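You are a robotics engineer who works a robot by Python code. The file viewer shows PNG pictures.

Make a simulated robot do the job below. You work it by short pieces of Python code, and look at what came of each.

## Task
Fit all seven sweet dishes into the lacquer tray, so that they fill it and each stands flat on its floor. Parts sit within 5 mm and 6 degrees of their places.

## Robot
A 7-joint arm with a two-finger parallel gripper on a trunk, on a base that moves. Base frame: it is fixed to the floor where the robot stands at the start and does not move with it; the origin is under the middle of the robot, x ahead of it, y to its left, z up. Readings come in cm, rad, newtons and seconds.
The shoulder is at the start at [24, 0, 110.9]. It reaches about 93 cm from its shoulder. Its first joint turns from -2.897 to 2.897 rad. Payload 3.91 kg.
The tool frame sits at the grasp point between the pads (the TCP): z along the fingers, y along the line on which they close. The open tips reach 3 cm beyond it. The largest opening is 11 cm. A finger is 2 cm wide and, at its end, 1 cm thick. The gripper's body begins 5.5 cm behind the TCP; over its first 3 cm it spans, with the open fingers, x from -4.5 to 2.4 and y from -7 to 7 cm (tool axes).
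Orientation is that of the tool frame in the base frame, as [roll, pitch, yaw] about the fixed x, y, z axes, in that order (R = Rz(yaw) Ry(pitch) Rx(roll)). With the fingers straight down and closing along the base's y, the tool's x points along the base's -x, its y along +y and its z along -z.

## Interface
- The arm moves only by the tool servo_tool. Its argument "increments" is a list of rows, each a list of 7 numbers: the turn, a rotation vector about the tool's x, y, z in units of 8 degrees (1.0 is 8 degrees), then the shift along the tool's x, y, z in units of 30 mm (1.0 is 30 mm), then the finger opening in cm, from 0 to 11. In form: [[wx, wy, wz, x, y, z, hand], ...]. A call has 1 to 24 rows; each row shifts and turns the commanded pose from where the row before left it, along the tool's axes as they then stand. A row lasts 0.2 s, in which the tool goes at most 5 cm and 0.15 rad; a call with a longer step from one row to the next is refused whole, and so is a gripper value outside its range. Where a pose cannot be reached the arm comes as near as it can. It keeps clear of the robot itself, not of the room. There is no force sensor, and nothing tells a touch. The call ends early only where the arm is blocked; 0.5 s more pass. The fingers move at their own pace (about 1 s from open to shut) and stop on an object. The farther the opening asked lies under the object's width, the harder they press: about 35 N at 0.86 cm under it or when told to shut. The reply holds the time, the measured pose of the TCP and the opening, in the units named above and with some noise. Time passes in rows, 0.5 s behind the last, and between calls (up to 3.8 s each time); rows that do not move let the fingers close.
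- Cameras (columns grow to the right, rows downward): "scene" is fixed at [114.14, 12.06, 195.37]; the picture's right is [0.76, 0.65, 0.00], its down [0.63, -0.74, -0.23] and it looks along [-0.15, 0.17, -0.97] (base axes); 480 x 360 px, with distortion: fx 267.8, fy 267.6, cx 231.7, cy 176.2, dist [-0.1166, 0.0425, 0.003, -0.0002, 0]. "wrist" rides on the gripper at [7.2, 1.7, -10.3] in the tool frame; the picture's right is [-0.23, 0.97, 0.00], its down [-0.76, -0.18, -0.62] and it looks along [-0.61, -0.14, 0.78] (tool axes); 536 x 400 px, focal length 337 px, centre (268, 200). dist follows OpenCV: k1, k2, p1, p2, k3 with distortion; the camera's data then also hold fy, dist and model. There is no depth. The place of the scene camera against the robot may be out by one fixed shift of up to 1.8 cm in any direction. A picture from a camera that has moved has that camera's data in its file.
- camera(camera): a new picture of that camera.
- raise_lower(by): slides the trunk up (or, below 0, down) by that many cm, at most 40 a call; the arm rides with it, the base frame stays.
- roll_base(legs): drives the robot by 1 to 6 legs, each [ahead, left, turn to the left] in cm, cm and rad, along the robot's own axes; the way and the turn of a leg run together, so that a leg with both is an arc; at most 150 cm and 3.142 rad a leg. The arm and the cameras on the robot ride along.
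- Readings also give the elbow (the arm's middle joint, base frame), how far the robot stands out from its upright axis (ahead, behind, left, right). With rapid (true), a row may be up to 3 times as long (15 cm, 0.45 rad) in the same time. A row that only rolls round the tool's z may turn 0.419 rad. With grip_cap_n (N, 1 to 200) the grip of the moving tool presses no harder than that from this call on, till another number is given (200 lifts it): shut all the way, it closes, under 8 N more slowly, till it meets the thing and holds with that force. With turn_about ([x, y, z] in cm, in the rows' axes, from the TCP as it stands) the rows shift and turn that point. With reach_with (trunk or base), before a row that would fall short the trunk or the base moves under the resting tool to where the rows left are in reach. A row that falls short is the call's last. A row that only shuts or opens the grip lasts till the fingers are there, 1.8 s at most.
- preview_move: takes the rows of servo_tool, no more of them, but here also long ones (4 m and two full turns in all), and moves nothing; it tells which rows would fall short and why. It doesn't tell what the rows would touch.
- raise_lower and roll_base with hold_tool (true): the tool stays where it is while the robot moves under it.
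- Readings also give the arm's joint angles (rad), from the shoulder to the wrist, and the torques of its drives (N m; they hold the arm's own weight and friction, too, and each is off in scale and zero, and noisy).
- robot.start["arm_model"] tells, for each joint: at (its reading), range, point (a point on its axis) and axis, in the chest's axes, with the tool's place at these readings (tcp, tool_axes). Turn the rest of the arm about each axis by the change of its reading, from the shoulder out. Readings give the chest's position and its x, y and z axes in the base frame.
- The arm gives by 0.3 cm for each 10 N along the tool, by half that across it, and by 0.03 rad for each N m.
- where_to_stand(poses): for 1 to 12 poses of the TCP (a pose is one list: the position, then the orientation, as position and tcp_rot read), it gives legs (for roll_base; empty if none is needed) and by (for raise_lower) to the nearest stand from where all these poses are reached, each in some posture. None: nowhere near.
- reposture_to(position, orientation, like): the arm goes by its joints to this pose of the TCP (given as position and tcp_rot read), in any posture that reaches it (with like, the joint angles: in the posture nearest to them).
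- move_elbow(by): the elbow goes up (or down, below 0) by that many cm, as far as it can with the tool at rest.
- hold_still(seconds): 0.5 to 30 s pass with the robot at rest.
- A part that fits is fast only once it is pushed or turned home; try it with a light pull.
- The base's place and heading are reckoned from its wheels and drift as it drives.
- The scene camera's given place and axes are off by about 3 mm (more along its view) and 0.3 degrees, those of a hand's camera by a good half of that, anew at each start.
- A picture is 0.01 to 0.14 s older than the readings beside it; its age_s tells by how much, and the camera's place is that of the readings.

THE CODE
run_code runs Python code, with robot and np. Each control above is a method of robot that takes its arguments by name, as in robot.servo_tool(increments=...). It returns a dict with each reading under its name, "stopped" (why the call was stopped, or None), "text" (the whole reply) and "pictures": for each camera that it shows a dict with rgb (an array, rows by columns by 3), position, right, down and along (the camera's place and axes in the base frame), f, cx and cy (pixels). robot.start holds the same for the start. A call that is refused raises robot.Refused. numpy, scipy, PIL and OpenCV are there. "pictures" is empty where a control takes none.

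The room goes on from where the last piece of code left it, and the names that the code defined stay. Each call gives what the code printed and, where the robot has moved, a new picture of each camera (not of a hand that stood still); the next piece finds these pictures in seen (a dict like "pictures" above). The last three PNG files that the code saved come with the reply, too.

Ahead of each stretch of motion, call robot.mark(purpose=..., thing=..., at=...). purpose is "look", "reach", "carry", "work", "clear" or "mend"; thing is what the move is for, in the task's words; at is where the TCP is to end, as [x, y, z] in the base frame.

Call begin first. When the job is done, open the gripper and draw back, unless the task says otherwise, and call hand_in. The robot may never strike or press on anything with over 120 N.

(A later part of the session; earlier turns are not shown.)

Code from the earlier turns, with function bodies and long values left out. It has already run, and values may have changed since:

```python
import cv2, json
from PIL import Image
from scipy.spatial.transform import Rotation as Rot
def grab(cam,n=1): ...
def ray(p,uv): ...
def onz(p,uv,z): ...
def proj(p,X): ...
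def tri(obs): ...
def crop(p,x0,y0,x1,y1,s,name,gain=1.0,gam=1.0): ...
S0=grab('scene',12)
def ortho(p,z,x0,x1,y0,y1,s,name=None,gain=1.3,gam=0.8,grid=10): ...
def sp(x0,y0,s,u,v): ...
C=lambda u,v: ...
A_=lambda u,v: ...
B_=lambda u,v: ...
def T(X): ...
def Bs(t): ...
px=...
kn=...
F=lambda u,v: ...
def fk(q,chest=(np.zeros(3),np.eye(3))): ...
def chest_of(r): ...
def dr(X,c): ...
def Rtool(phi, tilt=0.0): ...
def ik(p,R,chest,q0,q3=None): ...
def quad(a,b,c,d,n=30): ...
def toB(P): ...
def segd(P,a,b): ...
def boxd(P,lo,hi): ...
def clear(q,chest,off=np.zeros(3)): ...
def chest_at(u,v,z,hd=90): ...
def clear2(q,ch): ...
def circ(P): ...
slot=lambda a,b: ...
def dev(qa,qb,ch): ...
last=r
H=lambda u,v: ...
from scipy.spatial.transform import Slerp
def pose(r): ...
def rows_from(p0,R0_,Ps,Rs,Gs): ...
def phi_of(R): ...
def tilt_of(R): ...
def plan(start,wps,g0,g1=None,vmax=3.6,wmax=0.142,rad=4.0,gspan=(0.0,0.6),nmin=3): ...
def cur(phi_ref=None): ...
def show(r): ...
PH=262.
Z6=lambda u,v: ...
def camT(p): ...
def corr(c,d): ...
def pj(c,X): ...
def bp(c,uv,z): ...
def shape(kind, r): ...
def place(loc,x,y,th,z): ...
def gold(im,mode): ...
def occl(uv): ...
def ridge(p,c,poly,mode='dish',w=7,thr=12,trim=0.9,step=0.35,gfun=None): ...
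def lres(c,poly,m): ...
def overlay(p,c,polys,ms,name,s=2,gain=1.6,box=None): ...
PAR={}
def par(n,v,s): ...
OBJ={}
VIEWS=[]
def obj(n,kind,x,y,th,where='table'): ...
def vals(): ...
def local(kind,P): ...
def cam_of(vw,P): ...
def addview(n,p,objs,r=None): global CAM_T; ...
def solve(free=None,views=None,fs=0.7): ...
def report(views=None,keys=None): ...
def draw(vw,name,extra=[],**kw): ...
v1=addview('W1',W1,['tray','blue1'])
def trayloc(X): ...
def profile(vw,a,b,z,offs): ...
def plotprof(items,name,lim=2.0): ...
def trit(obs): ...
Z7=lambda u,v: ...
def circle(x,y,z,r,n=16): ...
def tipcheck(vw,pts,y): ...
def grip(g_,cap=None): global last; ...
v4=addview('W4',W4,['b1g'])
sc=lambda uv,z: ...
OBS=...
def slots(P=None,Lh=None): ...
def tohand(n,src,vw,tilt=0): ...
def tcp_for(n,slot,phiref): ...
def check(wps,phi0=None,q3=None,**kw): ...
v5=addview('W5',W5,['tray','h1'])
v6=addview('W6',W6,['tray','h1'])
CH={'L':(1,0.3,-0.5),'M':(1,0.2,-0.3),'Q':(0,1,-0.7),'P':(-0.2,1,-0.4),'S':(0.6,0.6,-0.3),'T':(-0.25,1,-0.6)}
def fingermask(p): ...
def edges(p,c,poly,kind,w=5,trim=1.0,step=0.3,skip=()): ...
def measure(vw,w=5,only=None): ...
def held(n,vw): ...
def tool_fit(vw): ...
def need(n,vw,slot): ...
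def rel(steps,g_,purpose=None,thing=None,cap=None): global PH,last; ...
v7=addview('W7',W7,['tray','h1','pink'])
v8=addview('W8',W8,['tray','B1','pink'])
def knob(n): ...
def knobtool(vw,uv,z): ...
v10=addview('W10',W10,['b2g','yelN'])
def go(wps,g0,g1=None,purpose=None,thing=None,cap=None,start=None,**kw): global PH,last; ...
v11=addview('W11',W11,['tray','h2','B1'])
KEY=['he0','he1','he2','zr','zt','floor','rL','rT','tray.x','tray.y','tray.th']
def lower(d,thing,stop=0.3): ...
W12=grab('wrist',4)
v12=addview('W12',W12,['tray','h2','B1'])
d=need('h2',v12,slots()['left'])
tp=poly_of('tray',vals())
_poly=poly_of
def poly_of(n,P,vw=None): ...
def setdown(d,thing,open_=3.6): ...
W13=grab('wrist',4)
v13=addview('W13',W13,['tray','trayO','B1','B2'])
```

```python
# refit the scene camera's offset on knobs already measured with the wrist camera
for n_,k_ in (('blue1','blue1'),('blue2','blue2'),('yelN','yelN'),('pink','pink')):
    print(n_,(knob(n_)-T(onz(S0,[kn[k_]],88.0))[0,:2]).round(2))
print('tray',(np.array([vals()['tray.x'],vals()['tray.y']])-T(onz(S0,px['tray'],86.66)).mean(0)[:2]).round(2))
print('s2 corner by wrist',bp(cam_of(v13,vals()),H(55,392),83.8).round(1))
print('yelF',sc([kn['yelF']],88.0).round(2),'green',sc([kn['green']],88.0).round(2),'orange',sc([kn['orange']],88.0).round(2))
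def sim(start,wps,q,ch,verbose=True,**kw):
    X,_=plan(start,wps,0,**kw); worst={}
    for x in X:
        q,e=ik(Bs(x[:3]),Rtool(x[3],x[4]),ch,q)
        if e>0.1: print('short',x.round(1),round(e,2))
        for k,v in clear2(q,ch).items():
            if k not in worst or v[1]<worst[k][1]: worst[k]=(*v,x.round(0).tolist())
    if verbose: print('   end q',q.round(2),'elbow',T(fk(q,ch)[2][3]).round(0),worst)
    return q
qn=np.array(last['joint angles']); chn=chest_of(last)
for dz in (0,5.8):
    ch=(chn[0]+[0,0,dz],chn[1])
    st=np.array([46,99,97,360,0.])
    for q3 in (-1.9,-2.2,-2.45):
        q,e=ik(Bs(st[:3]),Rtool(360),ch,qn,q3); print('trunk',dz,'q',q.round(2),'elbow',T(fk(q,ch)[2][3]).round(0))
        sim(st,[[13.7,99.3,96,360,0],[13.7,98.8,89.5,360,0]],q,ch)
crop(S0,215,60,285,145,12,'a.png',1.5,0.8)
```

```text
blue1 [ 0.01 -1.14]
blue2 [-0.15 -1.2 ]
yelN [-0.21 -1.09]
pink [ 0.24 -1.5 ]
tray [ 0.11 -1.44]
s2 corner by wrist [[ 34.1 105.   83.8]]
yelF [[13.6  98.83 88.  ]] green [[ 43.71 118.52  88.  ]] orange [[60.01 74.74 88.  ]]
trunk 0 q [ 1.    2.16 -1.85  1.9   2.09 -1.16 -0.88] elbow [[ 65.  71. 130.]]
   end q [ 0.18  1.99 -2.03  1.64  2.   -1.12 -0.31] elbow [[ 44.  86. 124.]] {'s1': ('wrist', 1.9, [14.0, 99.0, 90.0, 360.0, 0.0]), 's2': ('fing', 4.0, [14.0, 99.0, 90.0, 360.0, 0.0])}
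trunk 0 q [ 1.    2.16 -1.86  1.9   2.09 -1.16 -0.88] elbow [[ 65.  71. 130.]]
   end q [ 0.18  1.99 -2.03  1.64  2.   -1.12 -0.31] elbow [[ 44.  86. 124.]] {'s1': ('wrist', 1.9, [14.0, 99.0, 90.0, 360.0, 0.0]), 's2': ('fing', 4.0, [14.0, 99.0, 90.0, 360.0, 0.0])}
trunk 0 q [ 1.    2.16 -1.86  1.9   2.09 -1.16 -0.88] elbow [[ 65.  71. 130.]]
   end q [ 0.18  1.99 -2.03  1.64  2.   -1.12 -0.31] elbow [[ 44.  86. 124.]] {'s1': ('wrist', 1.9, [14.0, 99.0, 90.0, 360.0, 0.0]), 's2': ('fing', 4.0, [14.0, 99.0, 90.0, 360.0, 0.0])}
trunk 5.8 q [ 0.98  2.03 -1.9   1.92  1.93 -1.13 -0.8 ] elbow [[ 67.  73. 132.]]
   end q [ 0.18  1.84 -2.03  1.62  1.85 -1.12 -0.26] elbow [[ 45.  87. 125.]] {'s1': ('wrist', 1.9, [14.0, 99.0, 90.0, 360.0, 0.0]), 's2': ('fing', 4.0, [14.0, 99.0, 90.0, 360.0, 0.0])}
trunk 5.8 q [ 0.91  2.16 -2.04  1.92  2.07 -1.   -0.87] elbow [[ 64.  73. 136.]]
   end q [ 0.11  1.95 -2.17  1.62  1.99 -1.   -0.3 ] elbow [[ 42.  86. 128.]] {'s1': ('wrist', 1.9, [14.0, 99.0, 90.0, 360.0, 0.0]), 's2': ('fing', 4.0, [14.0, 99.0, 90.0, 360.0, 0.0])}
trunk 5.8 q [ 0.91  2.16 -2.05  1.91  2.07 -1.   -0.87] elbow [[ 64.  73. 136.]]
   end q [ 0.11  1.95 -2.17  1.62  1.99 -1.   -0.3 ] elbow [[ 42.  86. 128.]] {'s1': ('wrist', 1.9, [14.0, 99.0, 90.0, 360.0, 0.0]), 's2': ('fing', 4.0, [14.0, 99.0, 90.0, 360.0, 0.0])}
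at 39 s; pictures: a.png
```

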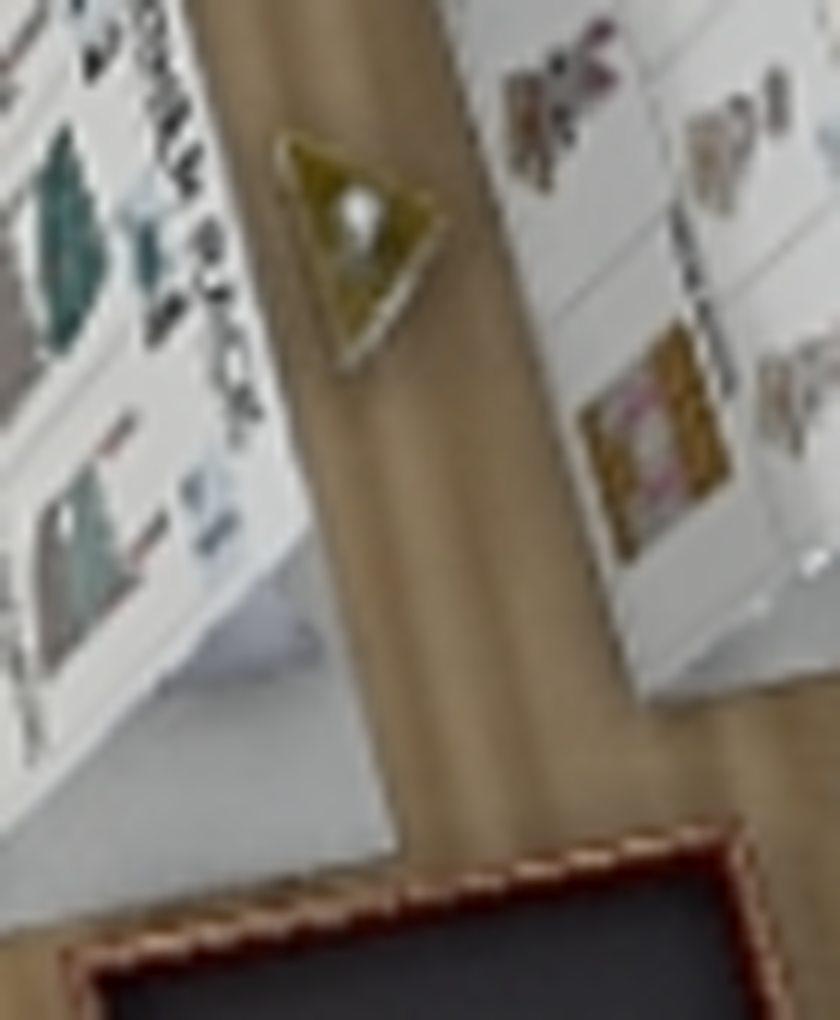

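```python
for k_ in ('s1','s2'): OBS[k_]=OBS[k_]+[0,-0.4,0]
robot.mark(purpose='reach',thing='far small yellow sweet dish',at=[float(x) for x in Bs([13.6,98.3,89.6])])
last=robot.move_elbow(by=14); show(last)
c=cur(PH)
wp=[[c[0]+0.5,c[1]+0.3,95.5,c[3]-3,0],[43,100,96,362,0],[17,100,95.5,360,0]]
q=sim(c,wp,np.array(last['joint angles']),chest_of(last),rad=2.5)
q=sim(wp[-1],[[13.6,98.3,93,360,0],[13.6,98.3,89.6,360,0]],q,chest_of(last),rad=2.5)
```

```text
t 40.0 uvz [45.44 94.28 89.95] phi 39.87 tilt -0.17 roll -0.09 gap 3.64 q [1.054, 2.056, -1.892, 2.08, 1.885, -1.079, -1.403] elbow [ 68.  71. 126.] chest z 110.6 stopped None
   end q [ 0.28  2.1  -1.96  1.65  2.11 -1.19 -0.41] elbow [[ 47.  84. 128.]] {'s1': ('wrist', 2.6, [46.0, 94.0, 91.0, 399.0, -0.0]), 's2': ('fing', 5.5, [17.0, 100.0, 96.0, 360.0, 0.0])}
   end q [ 0.17  2.02 -2.04  1.66  2.03 -1.11 -0.31] elbow [[ 44.  85. 125.]] {'s1': ('wrist', 1.8, [14.0, 98.0, 90.0, 360.0, 0.0]), 's2': ('fing', 4.1, [14.0, 98.0, 90.0, 360.0, 0.0])}
at 40 s; pictures: scene, wrist
```

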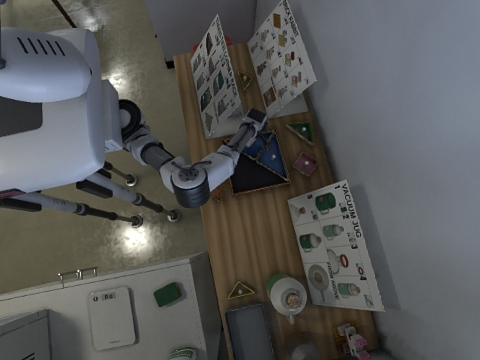

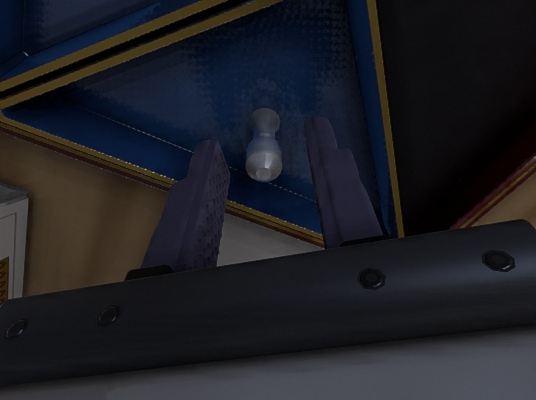

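```python
wp=[[c[0]+0.4,c[1]+0.2,95.5,c[3]-3,0],[43,100,96,368,0],[32,100,95.8,360,0]]
r=go(wp,3.6,4.0,purpose='reach',thing='far small yellow sweet dish',rad=2.5)
W14=grab('wrist',4); S4=grab('scene',6)
crop(W14,0,0,536,400,2,'a.png',1.8,0.8); crop(S4,170,30,320,200,6,'b.png',1.3,0.8)
```

```text
10 rows 0.142
t 42.4 uvz [ 31.92 100.01  95.63] phi 359.59 tilt -0.17 roll -0.03 gap 4.02 q [0.728, 1.888, -1.677, 1.838, 1.855, -1.388, -0.499] elbow [ 61.  80. 122.] chest z 110.69 stopped None
torques [-0.9, 18.71, 8.2, -2.29, 0.01, 0.33, -0.04]
at 42 s; pictures: scene, wrist, a.png, b.png
```

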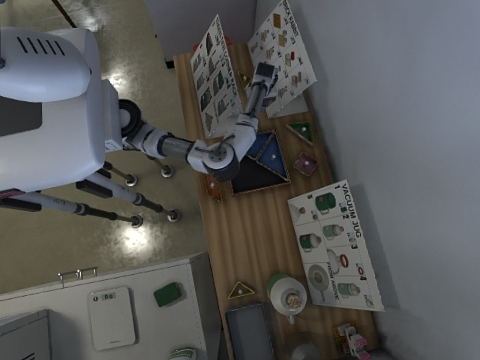

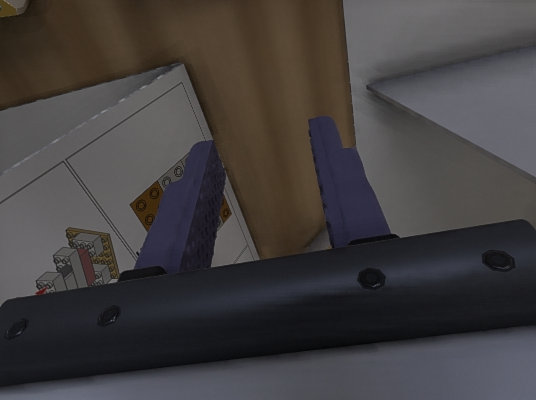

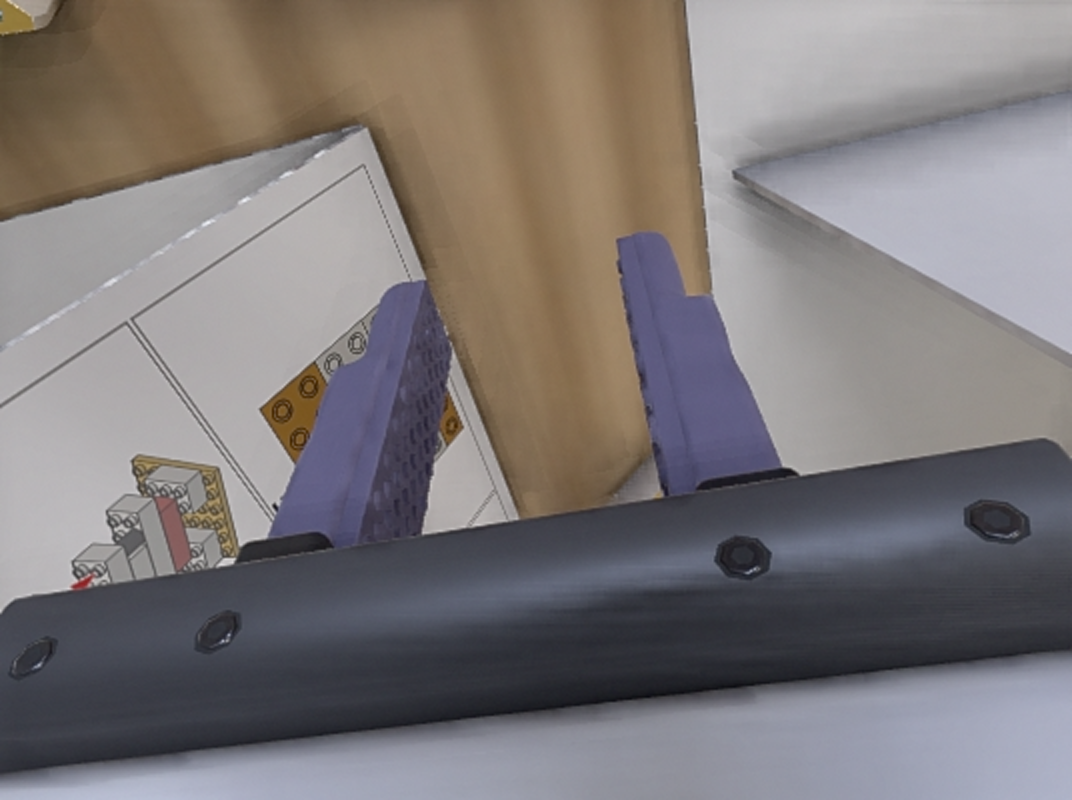

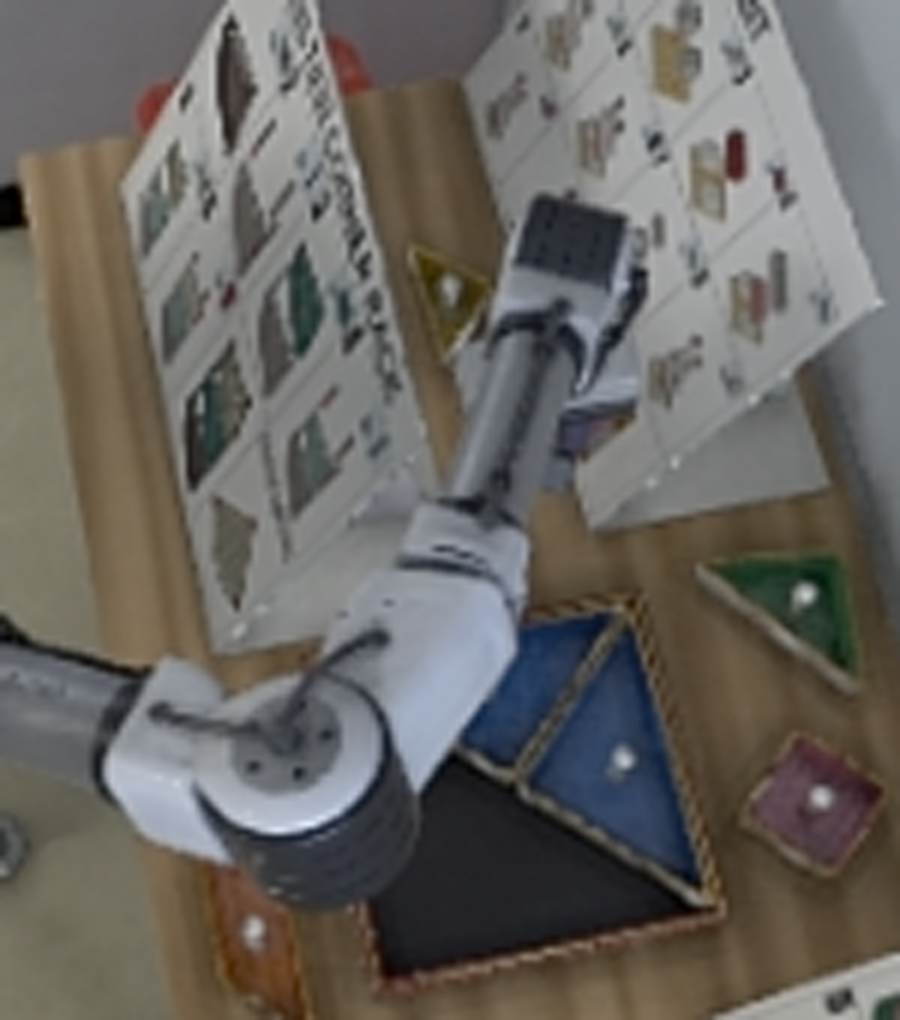

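```python
v14=addview('W14',W14,[]); c14=cam_of(v14,vals())
tip=bp(c14,H(735,175),83.8)[0]; print('tip',tip.round(1))
for uv in (H(900,265),H(1070,358)):
    d=bp(c14,uv,0)[0]-c14[0]; print((c14[0]+d*((tip[0]-c14[0][0])/d[0])).round(1))
print('gusset base',bp(c14,H(1070,92),83.8).round(1),'plate edge',bp(c14,[H(686,5),H(711,290)],83.8).round(1))
print('s2',bp(c14,[H(368,128),H(518,518)],83.7).round(1))
for uv in (H(5,350),):
    d=bp(c14,uv,0)[0]-c14[0]; print('s2 edge',(c14[0]+d*((34.1-c14[0][0])/d[0])).round(1))
# drift model
def swv(q): return fk(q,chest_of(last))[2][3][2]
tests=[([1.649,1.901,-1.47,2.143,1.904,-1.48,0.632],[1.688,1.866,-1.566,1.758,1.862,-1.524,0.497],7),
([1.688,1.866,-1.566,1.758,1.862,-1.524,0.497],[1.644,1.719,-1.735,1.698,1.7,-1.389,0.55],7),
([1.644,1.719,-1.733,1.698,1.7,-1.388,0.55],[1.107,1.707,-1.611,1.747,1.698,-1.51,-0.457],16),
([1.054,2.056,-1.892,2.08,1.885,-1.079,-1.403],last['joint angles'],10)]
for qa,qb,n in tests:
    qa=np.array(qa);qb=np.array(qb); ch=chest_of(last); pa,Ra,_,_=fk(qa,ch); pb,Rb,_,_=fk(qb,ch); q=qa.copy(); sl=Slerp([0,1],Rot.from_matrix([Ra,Rb]))
    for s_ in np.linspace(0,1,9)[1:]: q,e=ik(pa+(pb-pa)*s_,sl(s_).as_matrix(),ch,q)
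    print(n,'minnorm',q.round(2),round(swv(q),1),'actual',qb.round(2),round(swv(qb),1))
ch=chest_of(last)
for tgt in ([17,100,95.5],[13.6,98.3,89.6]):
  for q3 in (-1.5,-1.6,-1.7,-1.8,-1.9,-2.0,-2.1):
    q,e=ik(Bs(tgt),Rtool(360),ch,np.array(last['joint angles']),q3); print(tgt,q.round(2),T(fk(q,ch)[2][3]).round(0),clear2(q,ch))
```

```text
tip [29.8 93.5 83.8]
[29.8 91.3 91.2]
[29.8 89.9 95.5]
gusset base [[30.  83.3 83.8]] plate edge [[35.1 94.6 83.8]
 [25.6 94.6 83.8]]
s2 [[ 34.  104.8  83.7]
 [ 14.9 104.8  83.7]]
s2 edge [ 34.1 110.8  94.2]
7 minnorm [ 1.69  1.86 -1.57  1.76  1.86 -1.52  0.5 ] 121.1 actual [ 1.69  1.87 -1.57  1.76  1.86 -1.52  0.5 ] 121.2
7 minnorm [ 1.64  1.72 -1.74  1.7   1.7  -1.38  0.55] 115.6 actual [ 1.64  1.72 -1.74  1.7   1.7  -1.39  0.55] 115.4
16 minnorm [ 1.11  1.72 -1.62  1.75  1.71 -1.49 -0.46] 115.9 actual [ 1.11  1.71 -1.61  1.75  1.7  -1.51 -0.46] 115.4
10 minnorm [ 0.66  2.15 -1.91  1.84  2.09 -1.14 -0.61] 129.3 actual [ 0.73  1.89 -1.68  1.84  1.86 -1.39 -0.5 ] 121.6
[17, 100, 95.5] [ 0.36  1.64 -1.5   1.65  1.64 -1.64 -0.28] [[ 51.  87. 113.]] {'s1': ('j5', 0.2), 's2': ('fing', 5.5)}
[17, 100, 95.5] [ 0.36  1.75 -1.6   1.65  1.75 -1.53 -0.29] [[ 51.  86. 117.]] {'s1': ('j5', 2.2), 's2': ('fing', 5.5)}
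[17, 100, 95.5] [ 0.35  1.85 -1.7   1.65  1.85 -1.43 -0.31] [[ 50.  86. 120.]] {'s1': ('body', 4.1), 's2': ('fing', 5.5)}
[17, 100, 95.5] [ 0.33  1.95 -1.8   1.65  1.95 -1.33 -0.35] [[ 49.  85. 123.]] {'s1': ('body', 4.1), 's2': ('fing', 5.5)}
[17, 100, 95.5] [ 0.3   2.04 -1.9   1.65  2.04 -1.24 -0.39] [[ 48.  84. 126.]] {'s1': ('body', 4.1), 's2': ('fing', 5.5)}
[17, 100, 95.5] [ 0.26  2.13 -2.    1.65  2.14 -1.17 -0.43] [[ 46.  83. 128.]] {'s1': ('body', 4.1), 's2': ('fing', 5.5)}
[17, 100, 95.5] [ 0.24  2.16 -2.05  1.65  2.19 -1.13 -0.46] [[ 46.  83. 129.]] {'s1': ('body', 4.1), 's2': ('fing', 5.5)}
[13.6, 98.3, 89.6] [ 0.28  1.48 -1.5   1.65  1.48 -1.65 -0.21] [[ 48.  87. 108.]] {'s1': ('j5', -2.7), 's2': ('fing', 4.1)}
[13.6, 98.3, 89.6] [ 0.28  1.59 -1.6   1.65  1.58 -1.54 -0.21] [[ 48.  88. 111.]] {'s1': ('j5', -3.2), 's2': ('fing', 4.1)}
[13.6, 98.3, 89.6] [ 0.28  1.69 -1.7   1.65  1.68 -1.43 -0.21] [[ 48.  87. 115.]] {'s1': ('j5', -1.3), 's2': ('fing', 4.1)}
[13.6, 98.3, 89.6] [ 0.26  1.8  -1.8   1.65  1.78 -1.33 -0.23] [[ 47.  87. 118.]] {'s1': ('j5', 0.9), 's2': ('fing', 4.1)}
[13.6, 98.3, 89.6] [ 0.23  1.89 -1.9   1.65  1.88 -1.23 -0.26] [[ 46.  86. 121.]] {'s1': ('wrist', 1.8), 's2': ('fing', 4.1)}
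[13.6, 98.3, 89.6] [ 0.19  1.98 -2.    1.65  1.98 -1.15 -0.29] [[ 45.  86. 124.]] {'s1': ('wrist', 1.8), 's2': ('fing', 4.1)}
[13.6, 98.3, 89.6] [ 0.15  2.06 -2.1   1.65  2.08 -1.07 -0.34] [[ 43.  85. 126.]] {'s1': ('wrist', 1.8), 's2': ('fing', 4.1)}
at 42 s; pictures: none, as the robot has not moved
```

```python
wp=[[15.5,99.5,95.5,360,0]]
r=go(wp,4.0,4.0,purpose='reach',thing='far small yellow sweet dish',vmax=3)
W15=grab('wrist',4); S5=grab('scene',6)
obj('yelF','S',13.6,98.7,92); v15=addview('W15',W15,['yelF'])
draw(v15,'a.png'); crop(S5,170,20,320,190,6,'b.png',1.3,0.8)
```

```text
8 rows 0.142
t 44.4 uvz [15.63 99.49 95.82] phi 0.22 tilt 0.00 roll 0.03 gap 4.02 q [0.318, 1.866, -1.712, 1.641, 1.861, -1.415, -0.298] elbow [ 49.  86. 121.] chest z 110.66 stopped None
torques [-0.93, 20.9, 7.83, -2.83, -0.05, 0.36, 0.0]
at 44 s; pictures: scene, wrist, a.png, b.png
```

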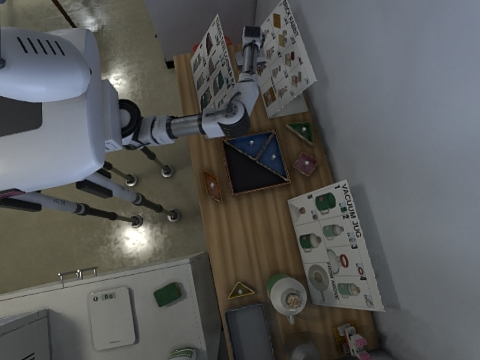

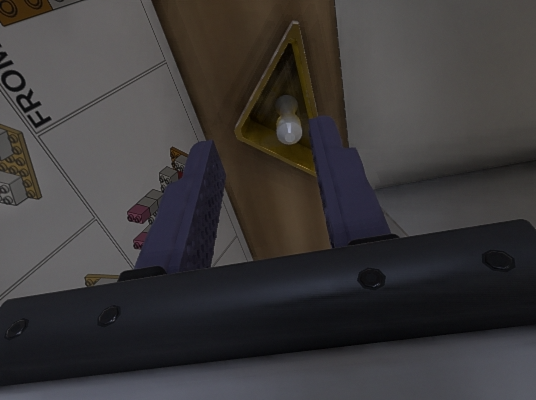

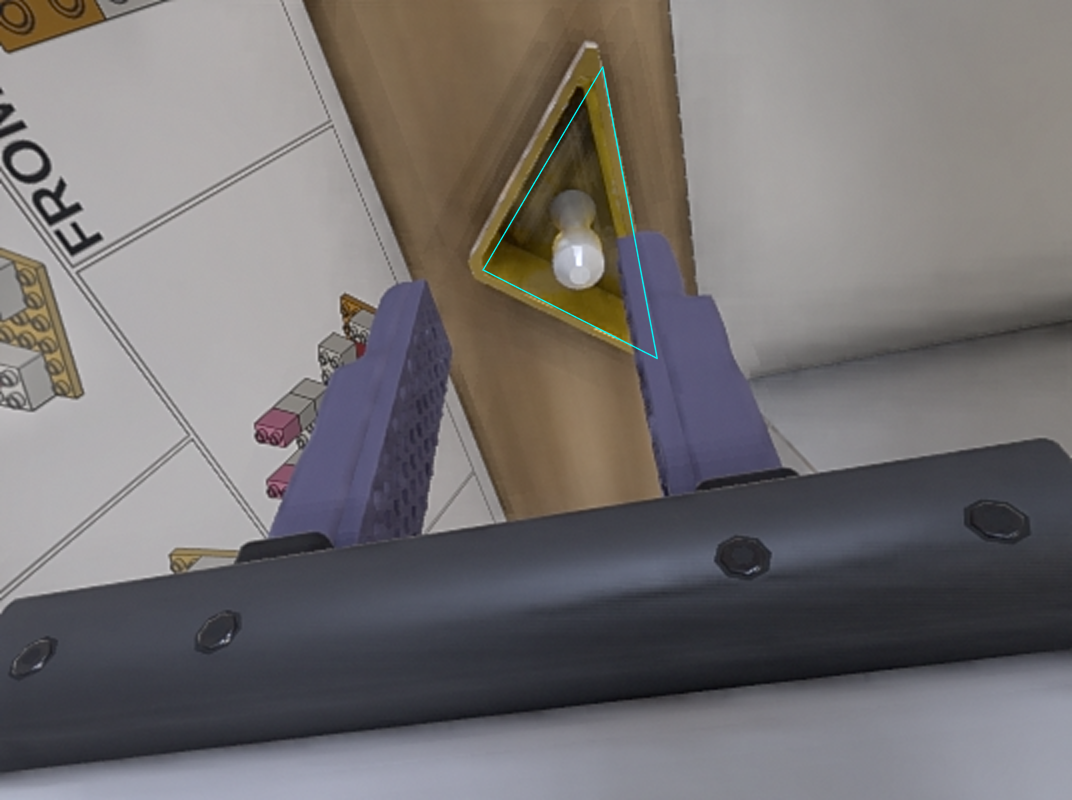

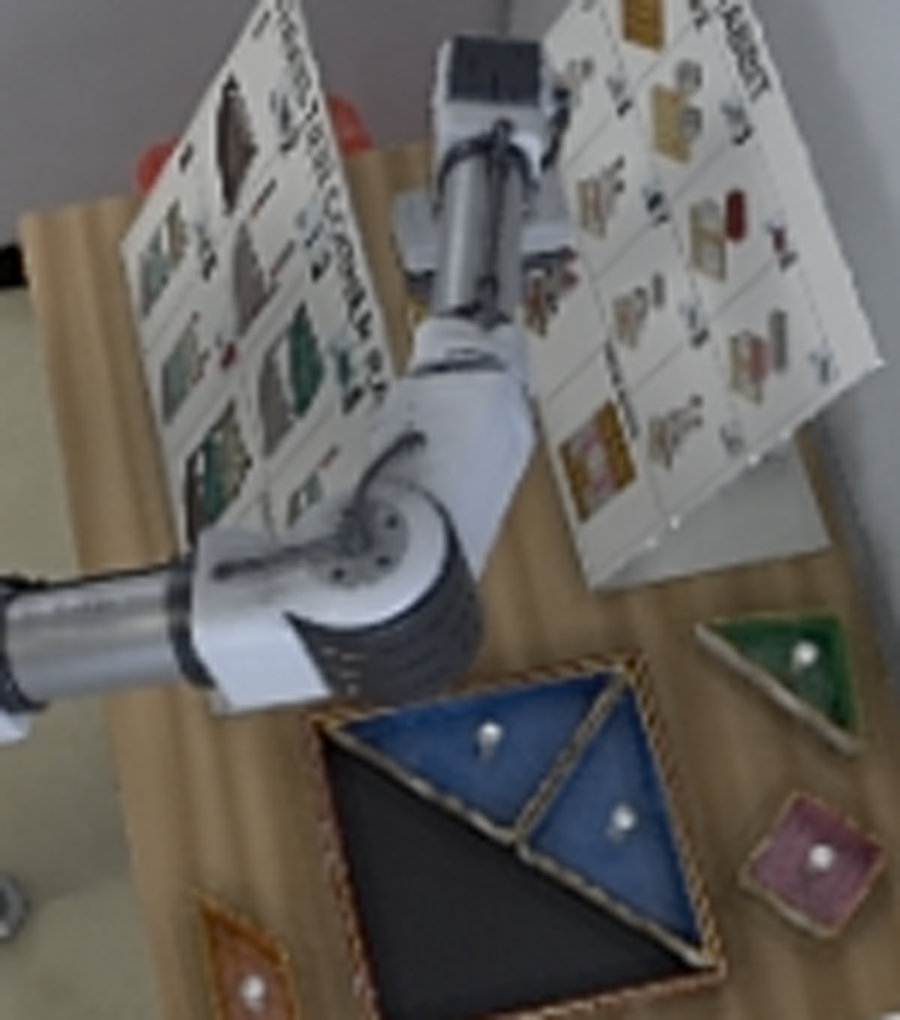

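```python
CH['S']=(0.15,0.15,1.0)
PAR['yelF.y'][0]=98.95
for w in (7,4,3): measure(v15,w); solve(free=['yelF.x','yelF.y','yelF.th'],views=[v15],fs=2 if w>5 else 0.6)
report([v15],['rS','yelF.x','yelF.y','yelF.th']); draw(v15,'a.png',s=5,box=(210,10,350,200),gain=2)
X,kt=knobtool(v15,H(579,273),88.43); print('knob',X.round(2),knob('yelF').round(2),'tool',tool_fit(v15)[0].round(2))
X9=knobtool(v10,H(174,551),88.43)[0]; print(X9.round(2),knob('yelN').round(2))
for nm,vw,n_ in (('b1',v4,'b1g'),('b2',v10,'b2g')): print(nm,knobtool(vw,H(528,348),88.43)[1].round(2))
print('gusset2',bp(cam_of(v15,vals()),H(750,380),83.8).round(1))
```

```text
W15 yelF [(0, 16, -0.06), (1, 9, 0.27), (2, 17, 0.01)] mad 0.2
{'rS': (2.03, 0.015), 'yelF.x': (13.73, 0.027), 'yelF.y': (98.9, 0.021), 'yelF.th': (93.07, 0.529)}
knob [13.79 98.47 88.43] [13.76 98.44] tool [15.64 99.45 95.53]
[102.56  77.36  88.43] [102.6   77.32]
b1 [ 0.17 -0.01  0.7 ]
b2 [0.22 0.   0.64]
gusset2 [[ 4.9 92.7 83.8]]
at 44 s; pictures: a.png
```

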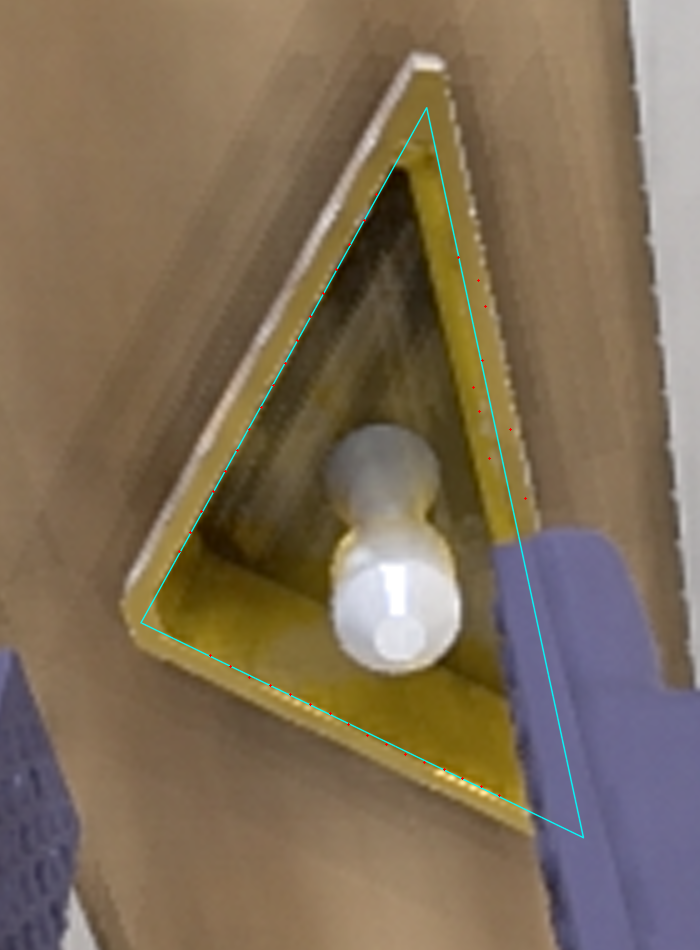

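```python
def tipcheck(vw,pts,y):
    c=cam_of(vw,vals()); tp_,tR=tool_fit(vw); o=tR.T@(c[0]-tp_)
    for uv in pts:
        d=tR.T@(bp(c,uv,0)[0]-c[0]); print((o+d*((y-o[1])/d[1])).round(2),end=' ')
    print('cam',o.round(2))
for y in (5.51,5.65): tipcheck(v1,[H(277,312),H(314,378)],-y); tipcheck(v1,[H(787,205),H(787,288)],y)
for v in VIEWS: print(v['n'],tool_fit(v)[0].round(2),end='; ')
```

```text
[ 1.17 -5.51  2.55] [-0.74 -5.51  2.59] cam [  7.46   1.8  -10.4 ]
[1.15 5.51 2.49] [-0.76  5.51  2.49] cam [  7.46   1.8  -10.4 ]
[ 1.05 -5.65  2.8 ] [-0.89 -5.65  2.84] cam [  7.46   1.8  -10.4 ]
[0.91 5.65 2.98] [-1.07  5.65  2.98] cam [  7.46   1.8  -10.4 ]
W2 [77.   87.5  99.88]; W1 [61.21 85.89 99.99]; W3 [79.56 88.4  89.13]; W4 [79.46 88.4  89.13]; W5 [ 53.17 101.96  93.22]; W6 [ 52.86 101.97  90.15]; W7 [ 53.05 101.96  89.89]; W8 [ 53.23 102.09  89.68]; W9 [92.92 82.38 89.04]; W10 [93.12 82.81 89.07]; W11 [45.33 93.74 92.94]; W12 [45.42 94.26 90.1 ]; W13 [45.3  94.1  89.86]; W14 [31.85 99.99 95.61]; W15 [15.64 99.45 95.53];
at 44 s; pictures: none, as the robot has not moved
```

```python
robot.mark(purpose='reach',thing='far small yellow sweet dish',at=[float(x) for x in Bs([13.7,98.46,89.6])])
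last=robot.move_elbow(by=6); show(last)
rel([(-0.7,-0.35,-0.5,0),(-1.7,-0.85,-1.9,0),(-1.96,-0.99,-3.7,0),(-1.96,-0.99,-5.3,0),(-1.96,-0.99,-6.03,0)],3.4)
W16=grab('wrist',4); S6=grab('scene',6); v16=addview('W16',W16,['yelF'])
for w in (7,4,3): measure(v16,w); solve(free=['yelF.x','yelF.y','yelF.th']+['W16.%d'%i for i in range(6)],views=[v15,v16],fs=2 if w>5 else 0.6)
report([v15,v16],['yelF.x','yelF.y','yelF.th']); print(tool_fit(v16)[0].round(2),knob('yelF').round(2))
draw(v16,'a.png'); crop(S6,170,20,320,190,6,'b.png',1.3,0.8)
```

```text
t 45.3 uvz [15.59 99.47 95.83] phi 0.22 tilt -0.11 roll -0.09 gap 4.02 q [0.257, 2.079, -1.943, 1.639, 2.091, -1.213, -0.389] elbow [ 46.  84. 127.] chest z 110.65 stopped None
t 46.6 uvz [13.73 98.53 89.64] phi 0.22 tilt -0.11 roll -0.09 gap 3.4 q [0.237, 1.871, -1.881, 1.646, 1.862, -1.25, -0.264] elbow [ 46.  86. 121.] chest z 110.82 stopped None
torques [-1.24, 21.77, 7.79, -2.03, -0.03, 0.36, 0.01]
W15 yelF [(0, 16, 0.02), (1, 9, 0.46), (2, 17, -0.22)] mad 0.26
W16 yelF [(0, 12, -0.2), (1, 16, -0.13), (2, 15, 0.12)] mad 0.17
{'yelF.x': (13.74, 0.023), 'yelF.y': (98.91, 0.02), 'yelF.th': (93.2, 0.303)}
[13.54 98.38 89.4 ] [13.77 98.45]
at 47 s; pictures: scene, wrist, a.png, b.png
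```

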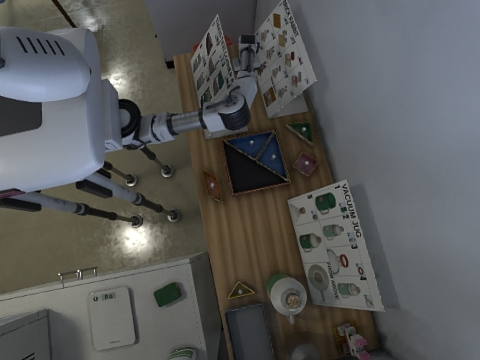

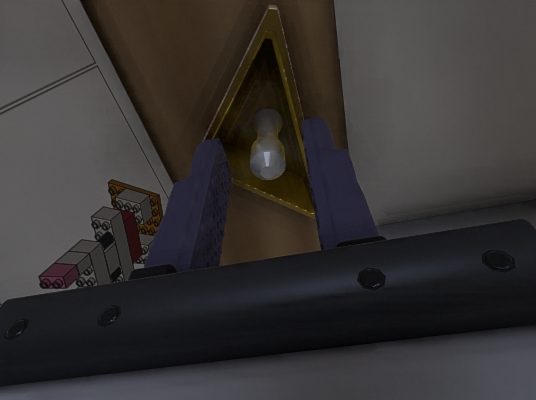

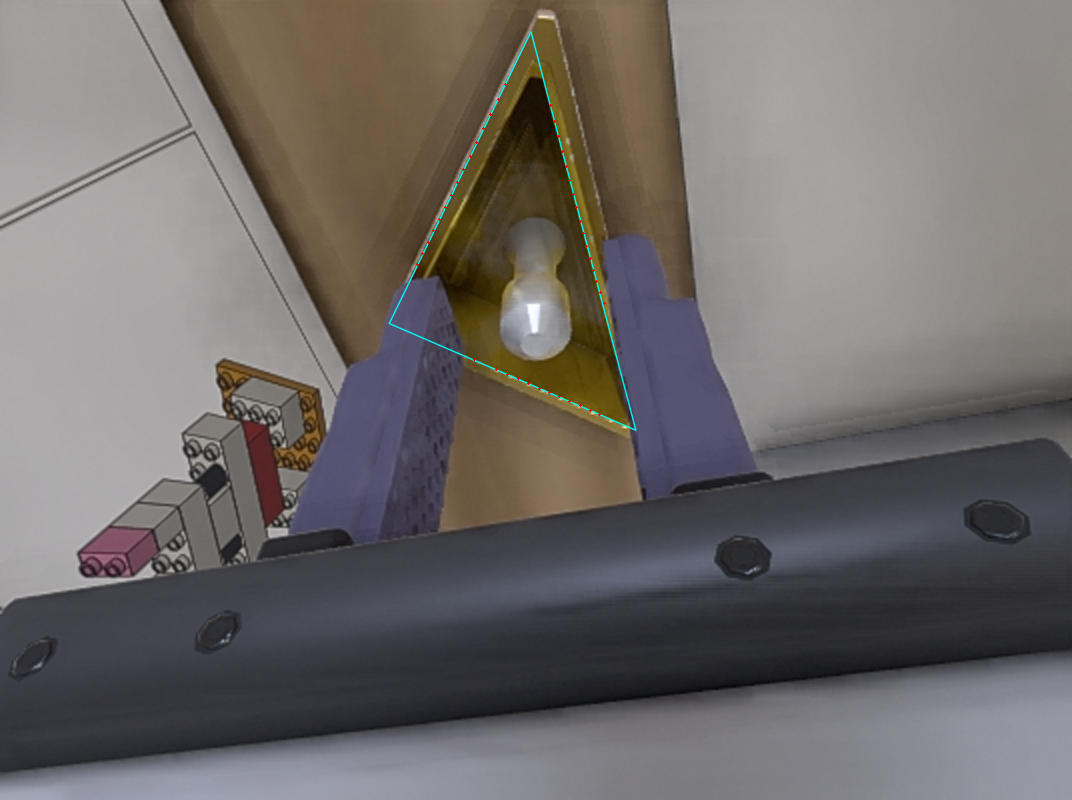

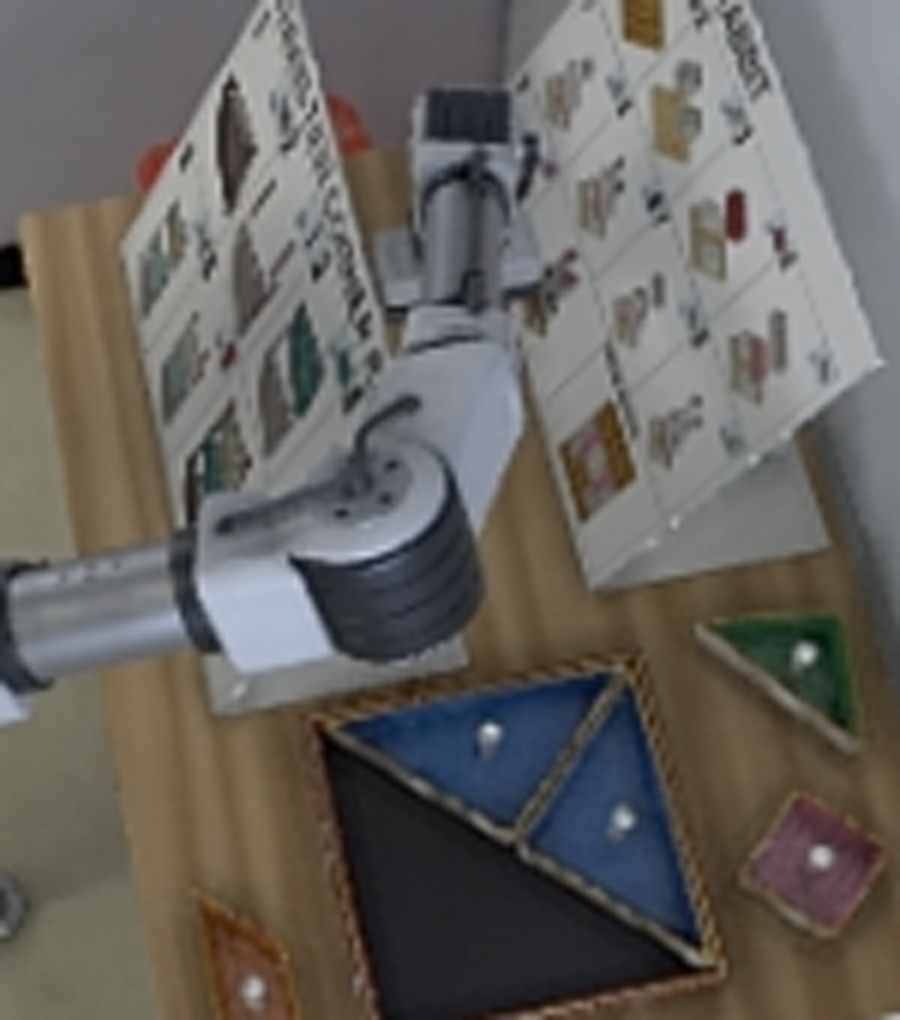

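```python
grip(0,cap=30)
W17=grab('wrist',8)
crop(W17,190,0,340,230,5,'a.png',2.6,0.8)
im=W17['rgb'][0:230,190:340]; rat=(im[...,2]+1)/(im[...,0]+im[...,1]+4)*2
Image.fromarray(cv2.resize(np.clip(rat*330,0,255).astype(np.uint8),None,fx=5,fy=5,interpolation=cv2.INTER_CUBIC)).save('b.png')
print(W17['rgb'][80,222:300:2].round(0).astype(int).tolist())
```

```text
t 47.9 uvz [13.76 98.5  89.63] phi 0.16 tilt 0.29 roll 0.09 gap 1.37 q [0.234, 1.871, -1.883, 1.644, 1.864, -1.257, -0.264] elbow [ 47.  86. 120.] chest z 110.82 stopped None
[[46, 36, 26], [42, 32, 22], [42, 32, 22], [41, 32, 22], [42, 31, 22], [82, 72, 61], [46, 35, 16], [48, 38, 14], [49, 38, 14], [53, 41, 16], [48, 37, 14], [18, 11, 0], [18, 12, 3], [18, 11, 2], [17, 11, 0], [23, 16, 3], [25, 16, 2], [28, 20, 5], [21, 14, 2], [18, 11, 1], [21, 15, 5], [22, 16, 6], [22, 16, 5], [22, 15, 4], [21, 15, 4], [25, 18, 7], [22, 16, 5], [18, 12, 2], [17, 10, 0], [56, 46, 11], [71, 58, 15], [50, 37, 5], [46, 35, 13], [46, 35, 14], [46, 36, 19], [38, 29, 18], [38, 28, 18], [39, 29, 18], [45, 34, 22]]
at 48 s; pictures: scene, wrist, a.png, b.png
```

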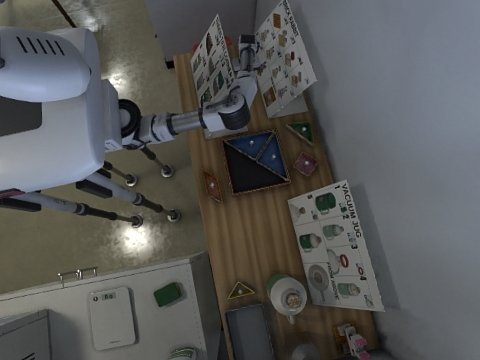

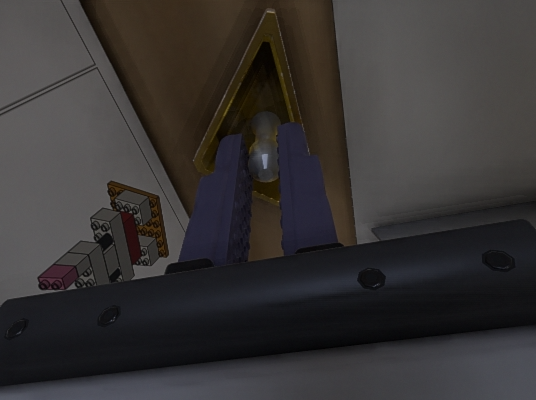

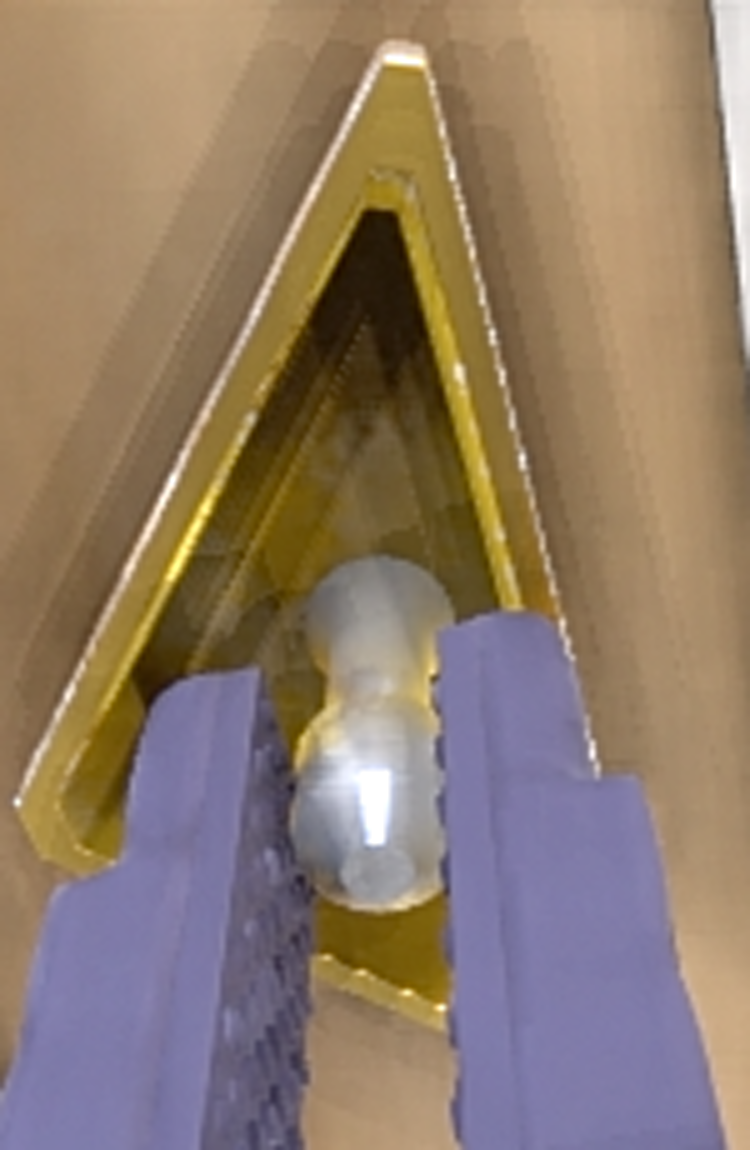

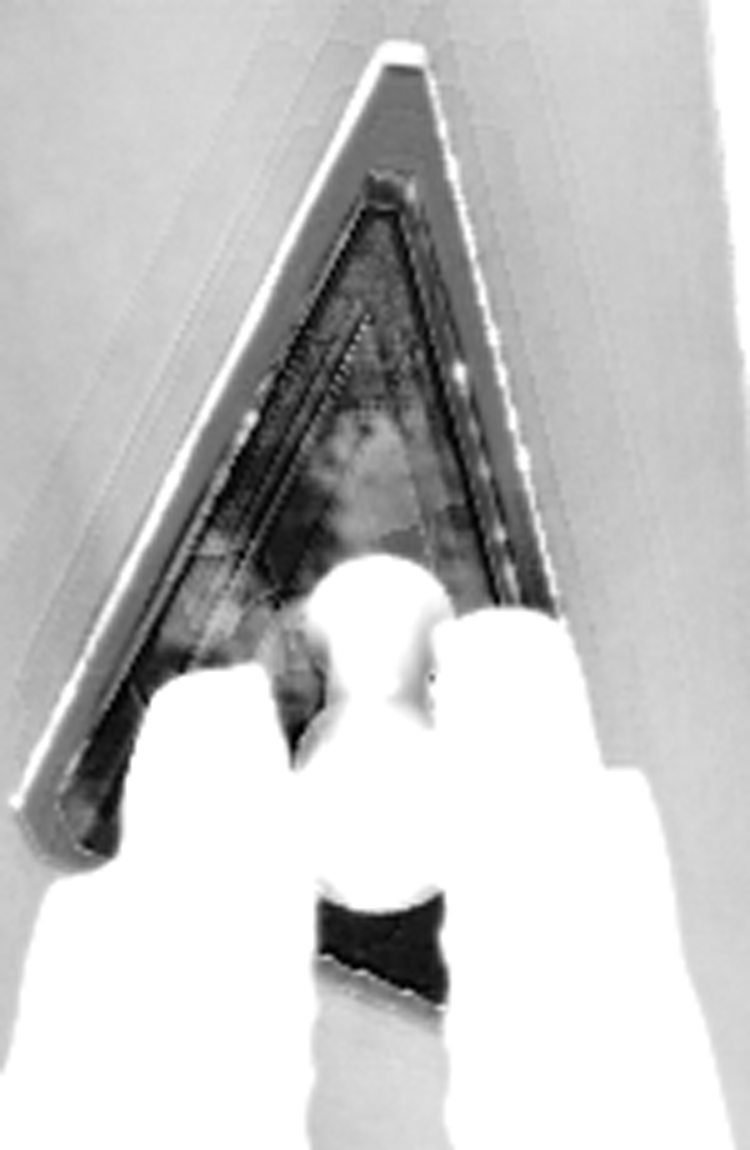

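```python
par('rw',0.3,0.02)
_poly2=poly_of
def poly_of(n,P,vw=None):
    if n.endswith(':o'):
        P2=dict(P)
        for k in ('rL','rM','rS','rQ','rP1','rP2'): P2[k]=P[k]+P['rw']
        return _poly2(n[:-2],P2,vw)
    return _poly2(n,P,vw)
CH['Ow']=(-0.15,-0.15,1.0); CH['Ob']=(-0.6,-0.6,0.8)
def measure(vw,w=5,only=None):
    P=vals(); c=cam_of(vw,P)
    for o in only or vw['objs']:
        kind=vw.get('ch',{}).get(o) or ('Ow' if o.endswith(':o') else OBJ[o]['kind'])
        vw['m'][o]=edges(vw['p'],c,poly_of(o,P,vw),kind,w=w,skip=vw.get('skip',{}).get(o,()),trim=1.3 if o.endswith(':o') else 1.0)
for v in (v15,v16): v['objs']=['yelF:o']; v['m']={}
obj('yFg','S',13.74,98.85,92); v17=addview('W17',W17,['yFg:o','yFg']); v17['skip']={'yFg':(1,2),'yFg:o':(0,)}
PAR['yelF.th'][0]=92; PAR['yelF.y'][0]=98.85
for i in range(6): PAR['W16.%d'%i][0]=0
fr=['yelF.x','yelF.y','yelF.th','yFg.x','yFg.y','yFg.th']+['W%d.%d'%(j,i) for j in (15,16,17) for i in range(6)]
for w in (7,4,3):
    for v in (v15,v16,v17): measure(v,w)
    solve(free=fr,views=[v15,v16,v17],fs=2 if w>5 else 0.6)
report([v15,v16,v17],fr[:6]); print([tool_fit(v)[0].round(2) for v in (v15,v16,v17)],knob('yFg'))
draw(v17,'a.png',s=5,box=(190,0,340,230),gain=2.4); draw(v16,'b.png',s=5,box=(190,0,340,230),gain=2.4)
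def tohand(n,src,vw,tilt=0):
    P=vals(); o=OBJ[src]; tp_,tR=tool_fit(vw); tR=tR@Rot.from_rotvec([0,-np.radians(tilt),0]).as_matrix()
    z=P['zr']; d=tR.T@(np.array([P[src+'.x'],P[src+'.y'],z])-tp_)*[1,-1,-1]
    ax=tR.T@np.array([np.cos(np.radians(P[src+'.th'])),np.sin(np.radians(P[src+'.th'])),0])*[1,-1,-1]
    obj(n,o['kind'],d[0],d[1],np.degrees(np.arctan2(ax[1],ax[0])),'hand'); OBJ[n]['tilt']=tilt; par(n+'.z',-d[2],0.07)
    for k in 'ab': par(n+'.'+k,0,0.8)
    print(n,d.round(2),round(PAR[n+'.th'][0],2))
tohand('h3','yFg',v17); t=tcp_for('h3',slots()['inner'],360); print(t.round(2)); c=cur(PH)
wp=[[c[0],c[1]+0.6,96.6,360,0],[40,100,96.8,360,0],[t[0],t[1],96.8,t[3],0],[t[0],t[1],t[2]+3.7,t[3],0]]
sim(c,wp,np.array(last['joint angles']),chest_of(last),rad=3.5)
```

```text
W15 yelF:o [(0, 13, -0.11), (1, 4, -2.56), (2, 18, 0.61)] mad 1.07
W16 yelF:o [(0, 12, -0.69), (1, 10, -1.45), (2, 9, -1.44)] mad 1.08
W17 yFg:o [(1, 11, -0.13), (2, 18, -0.02)] mad 0.11
W17 yFg [(0, 5, -1.29)] mad 1.29
{'yelF.x': (13.77, 0.047), 'yelF.y': (98.67, 0.041), 'yelF.th': (95.87, 0.441), 'yFg.x': (13.44, 0.051), 'yFg.y': (98.81, 0.051), 'yFg.th': (93.12, 0.388)}
[array([15.62, 99.43, 95.53]), array([13.62, 98.45, 89.38]), array([13.61, 98.32, 89.47])] [13.46980013 98.3541536 ]
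h3 [-0.17  0.5  -3.11] 93.06
[ 53.38  90.38  90.21 357.16]
   end q [ 1.37  1.98 -1.7   2.15  1.86 -1.25 -0.82] elbow [[ 73.  62. 125.]] {'s1': ('body', 1.5, [44.0, 97.0, 97.0, 359.0, 0.0]), 's2': ('fing', 4.6, [14.0, 99.0, 91.0, 360.0, 0.0])}
at 48 s; pictures: a.png, b.png
```

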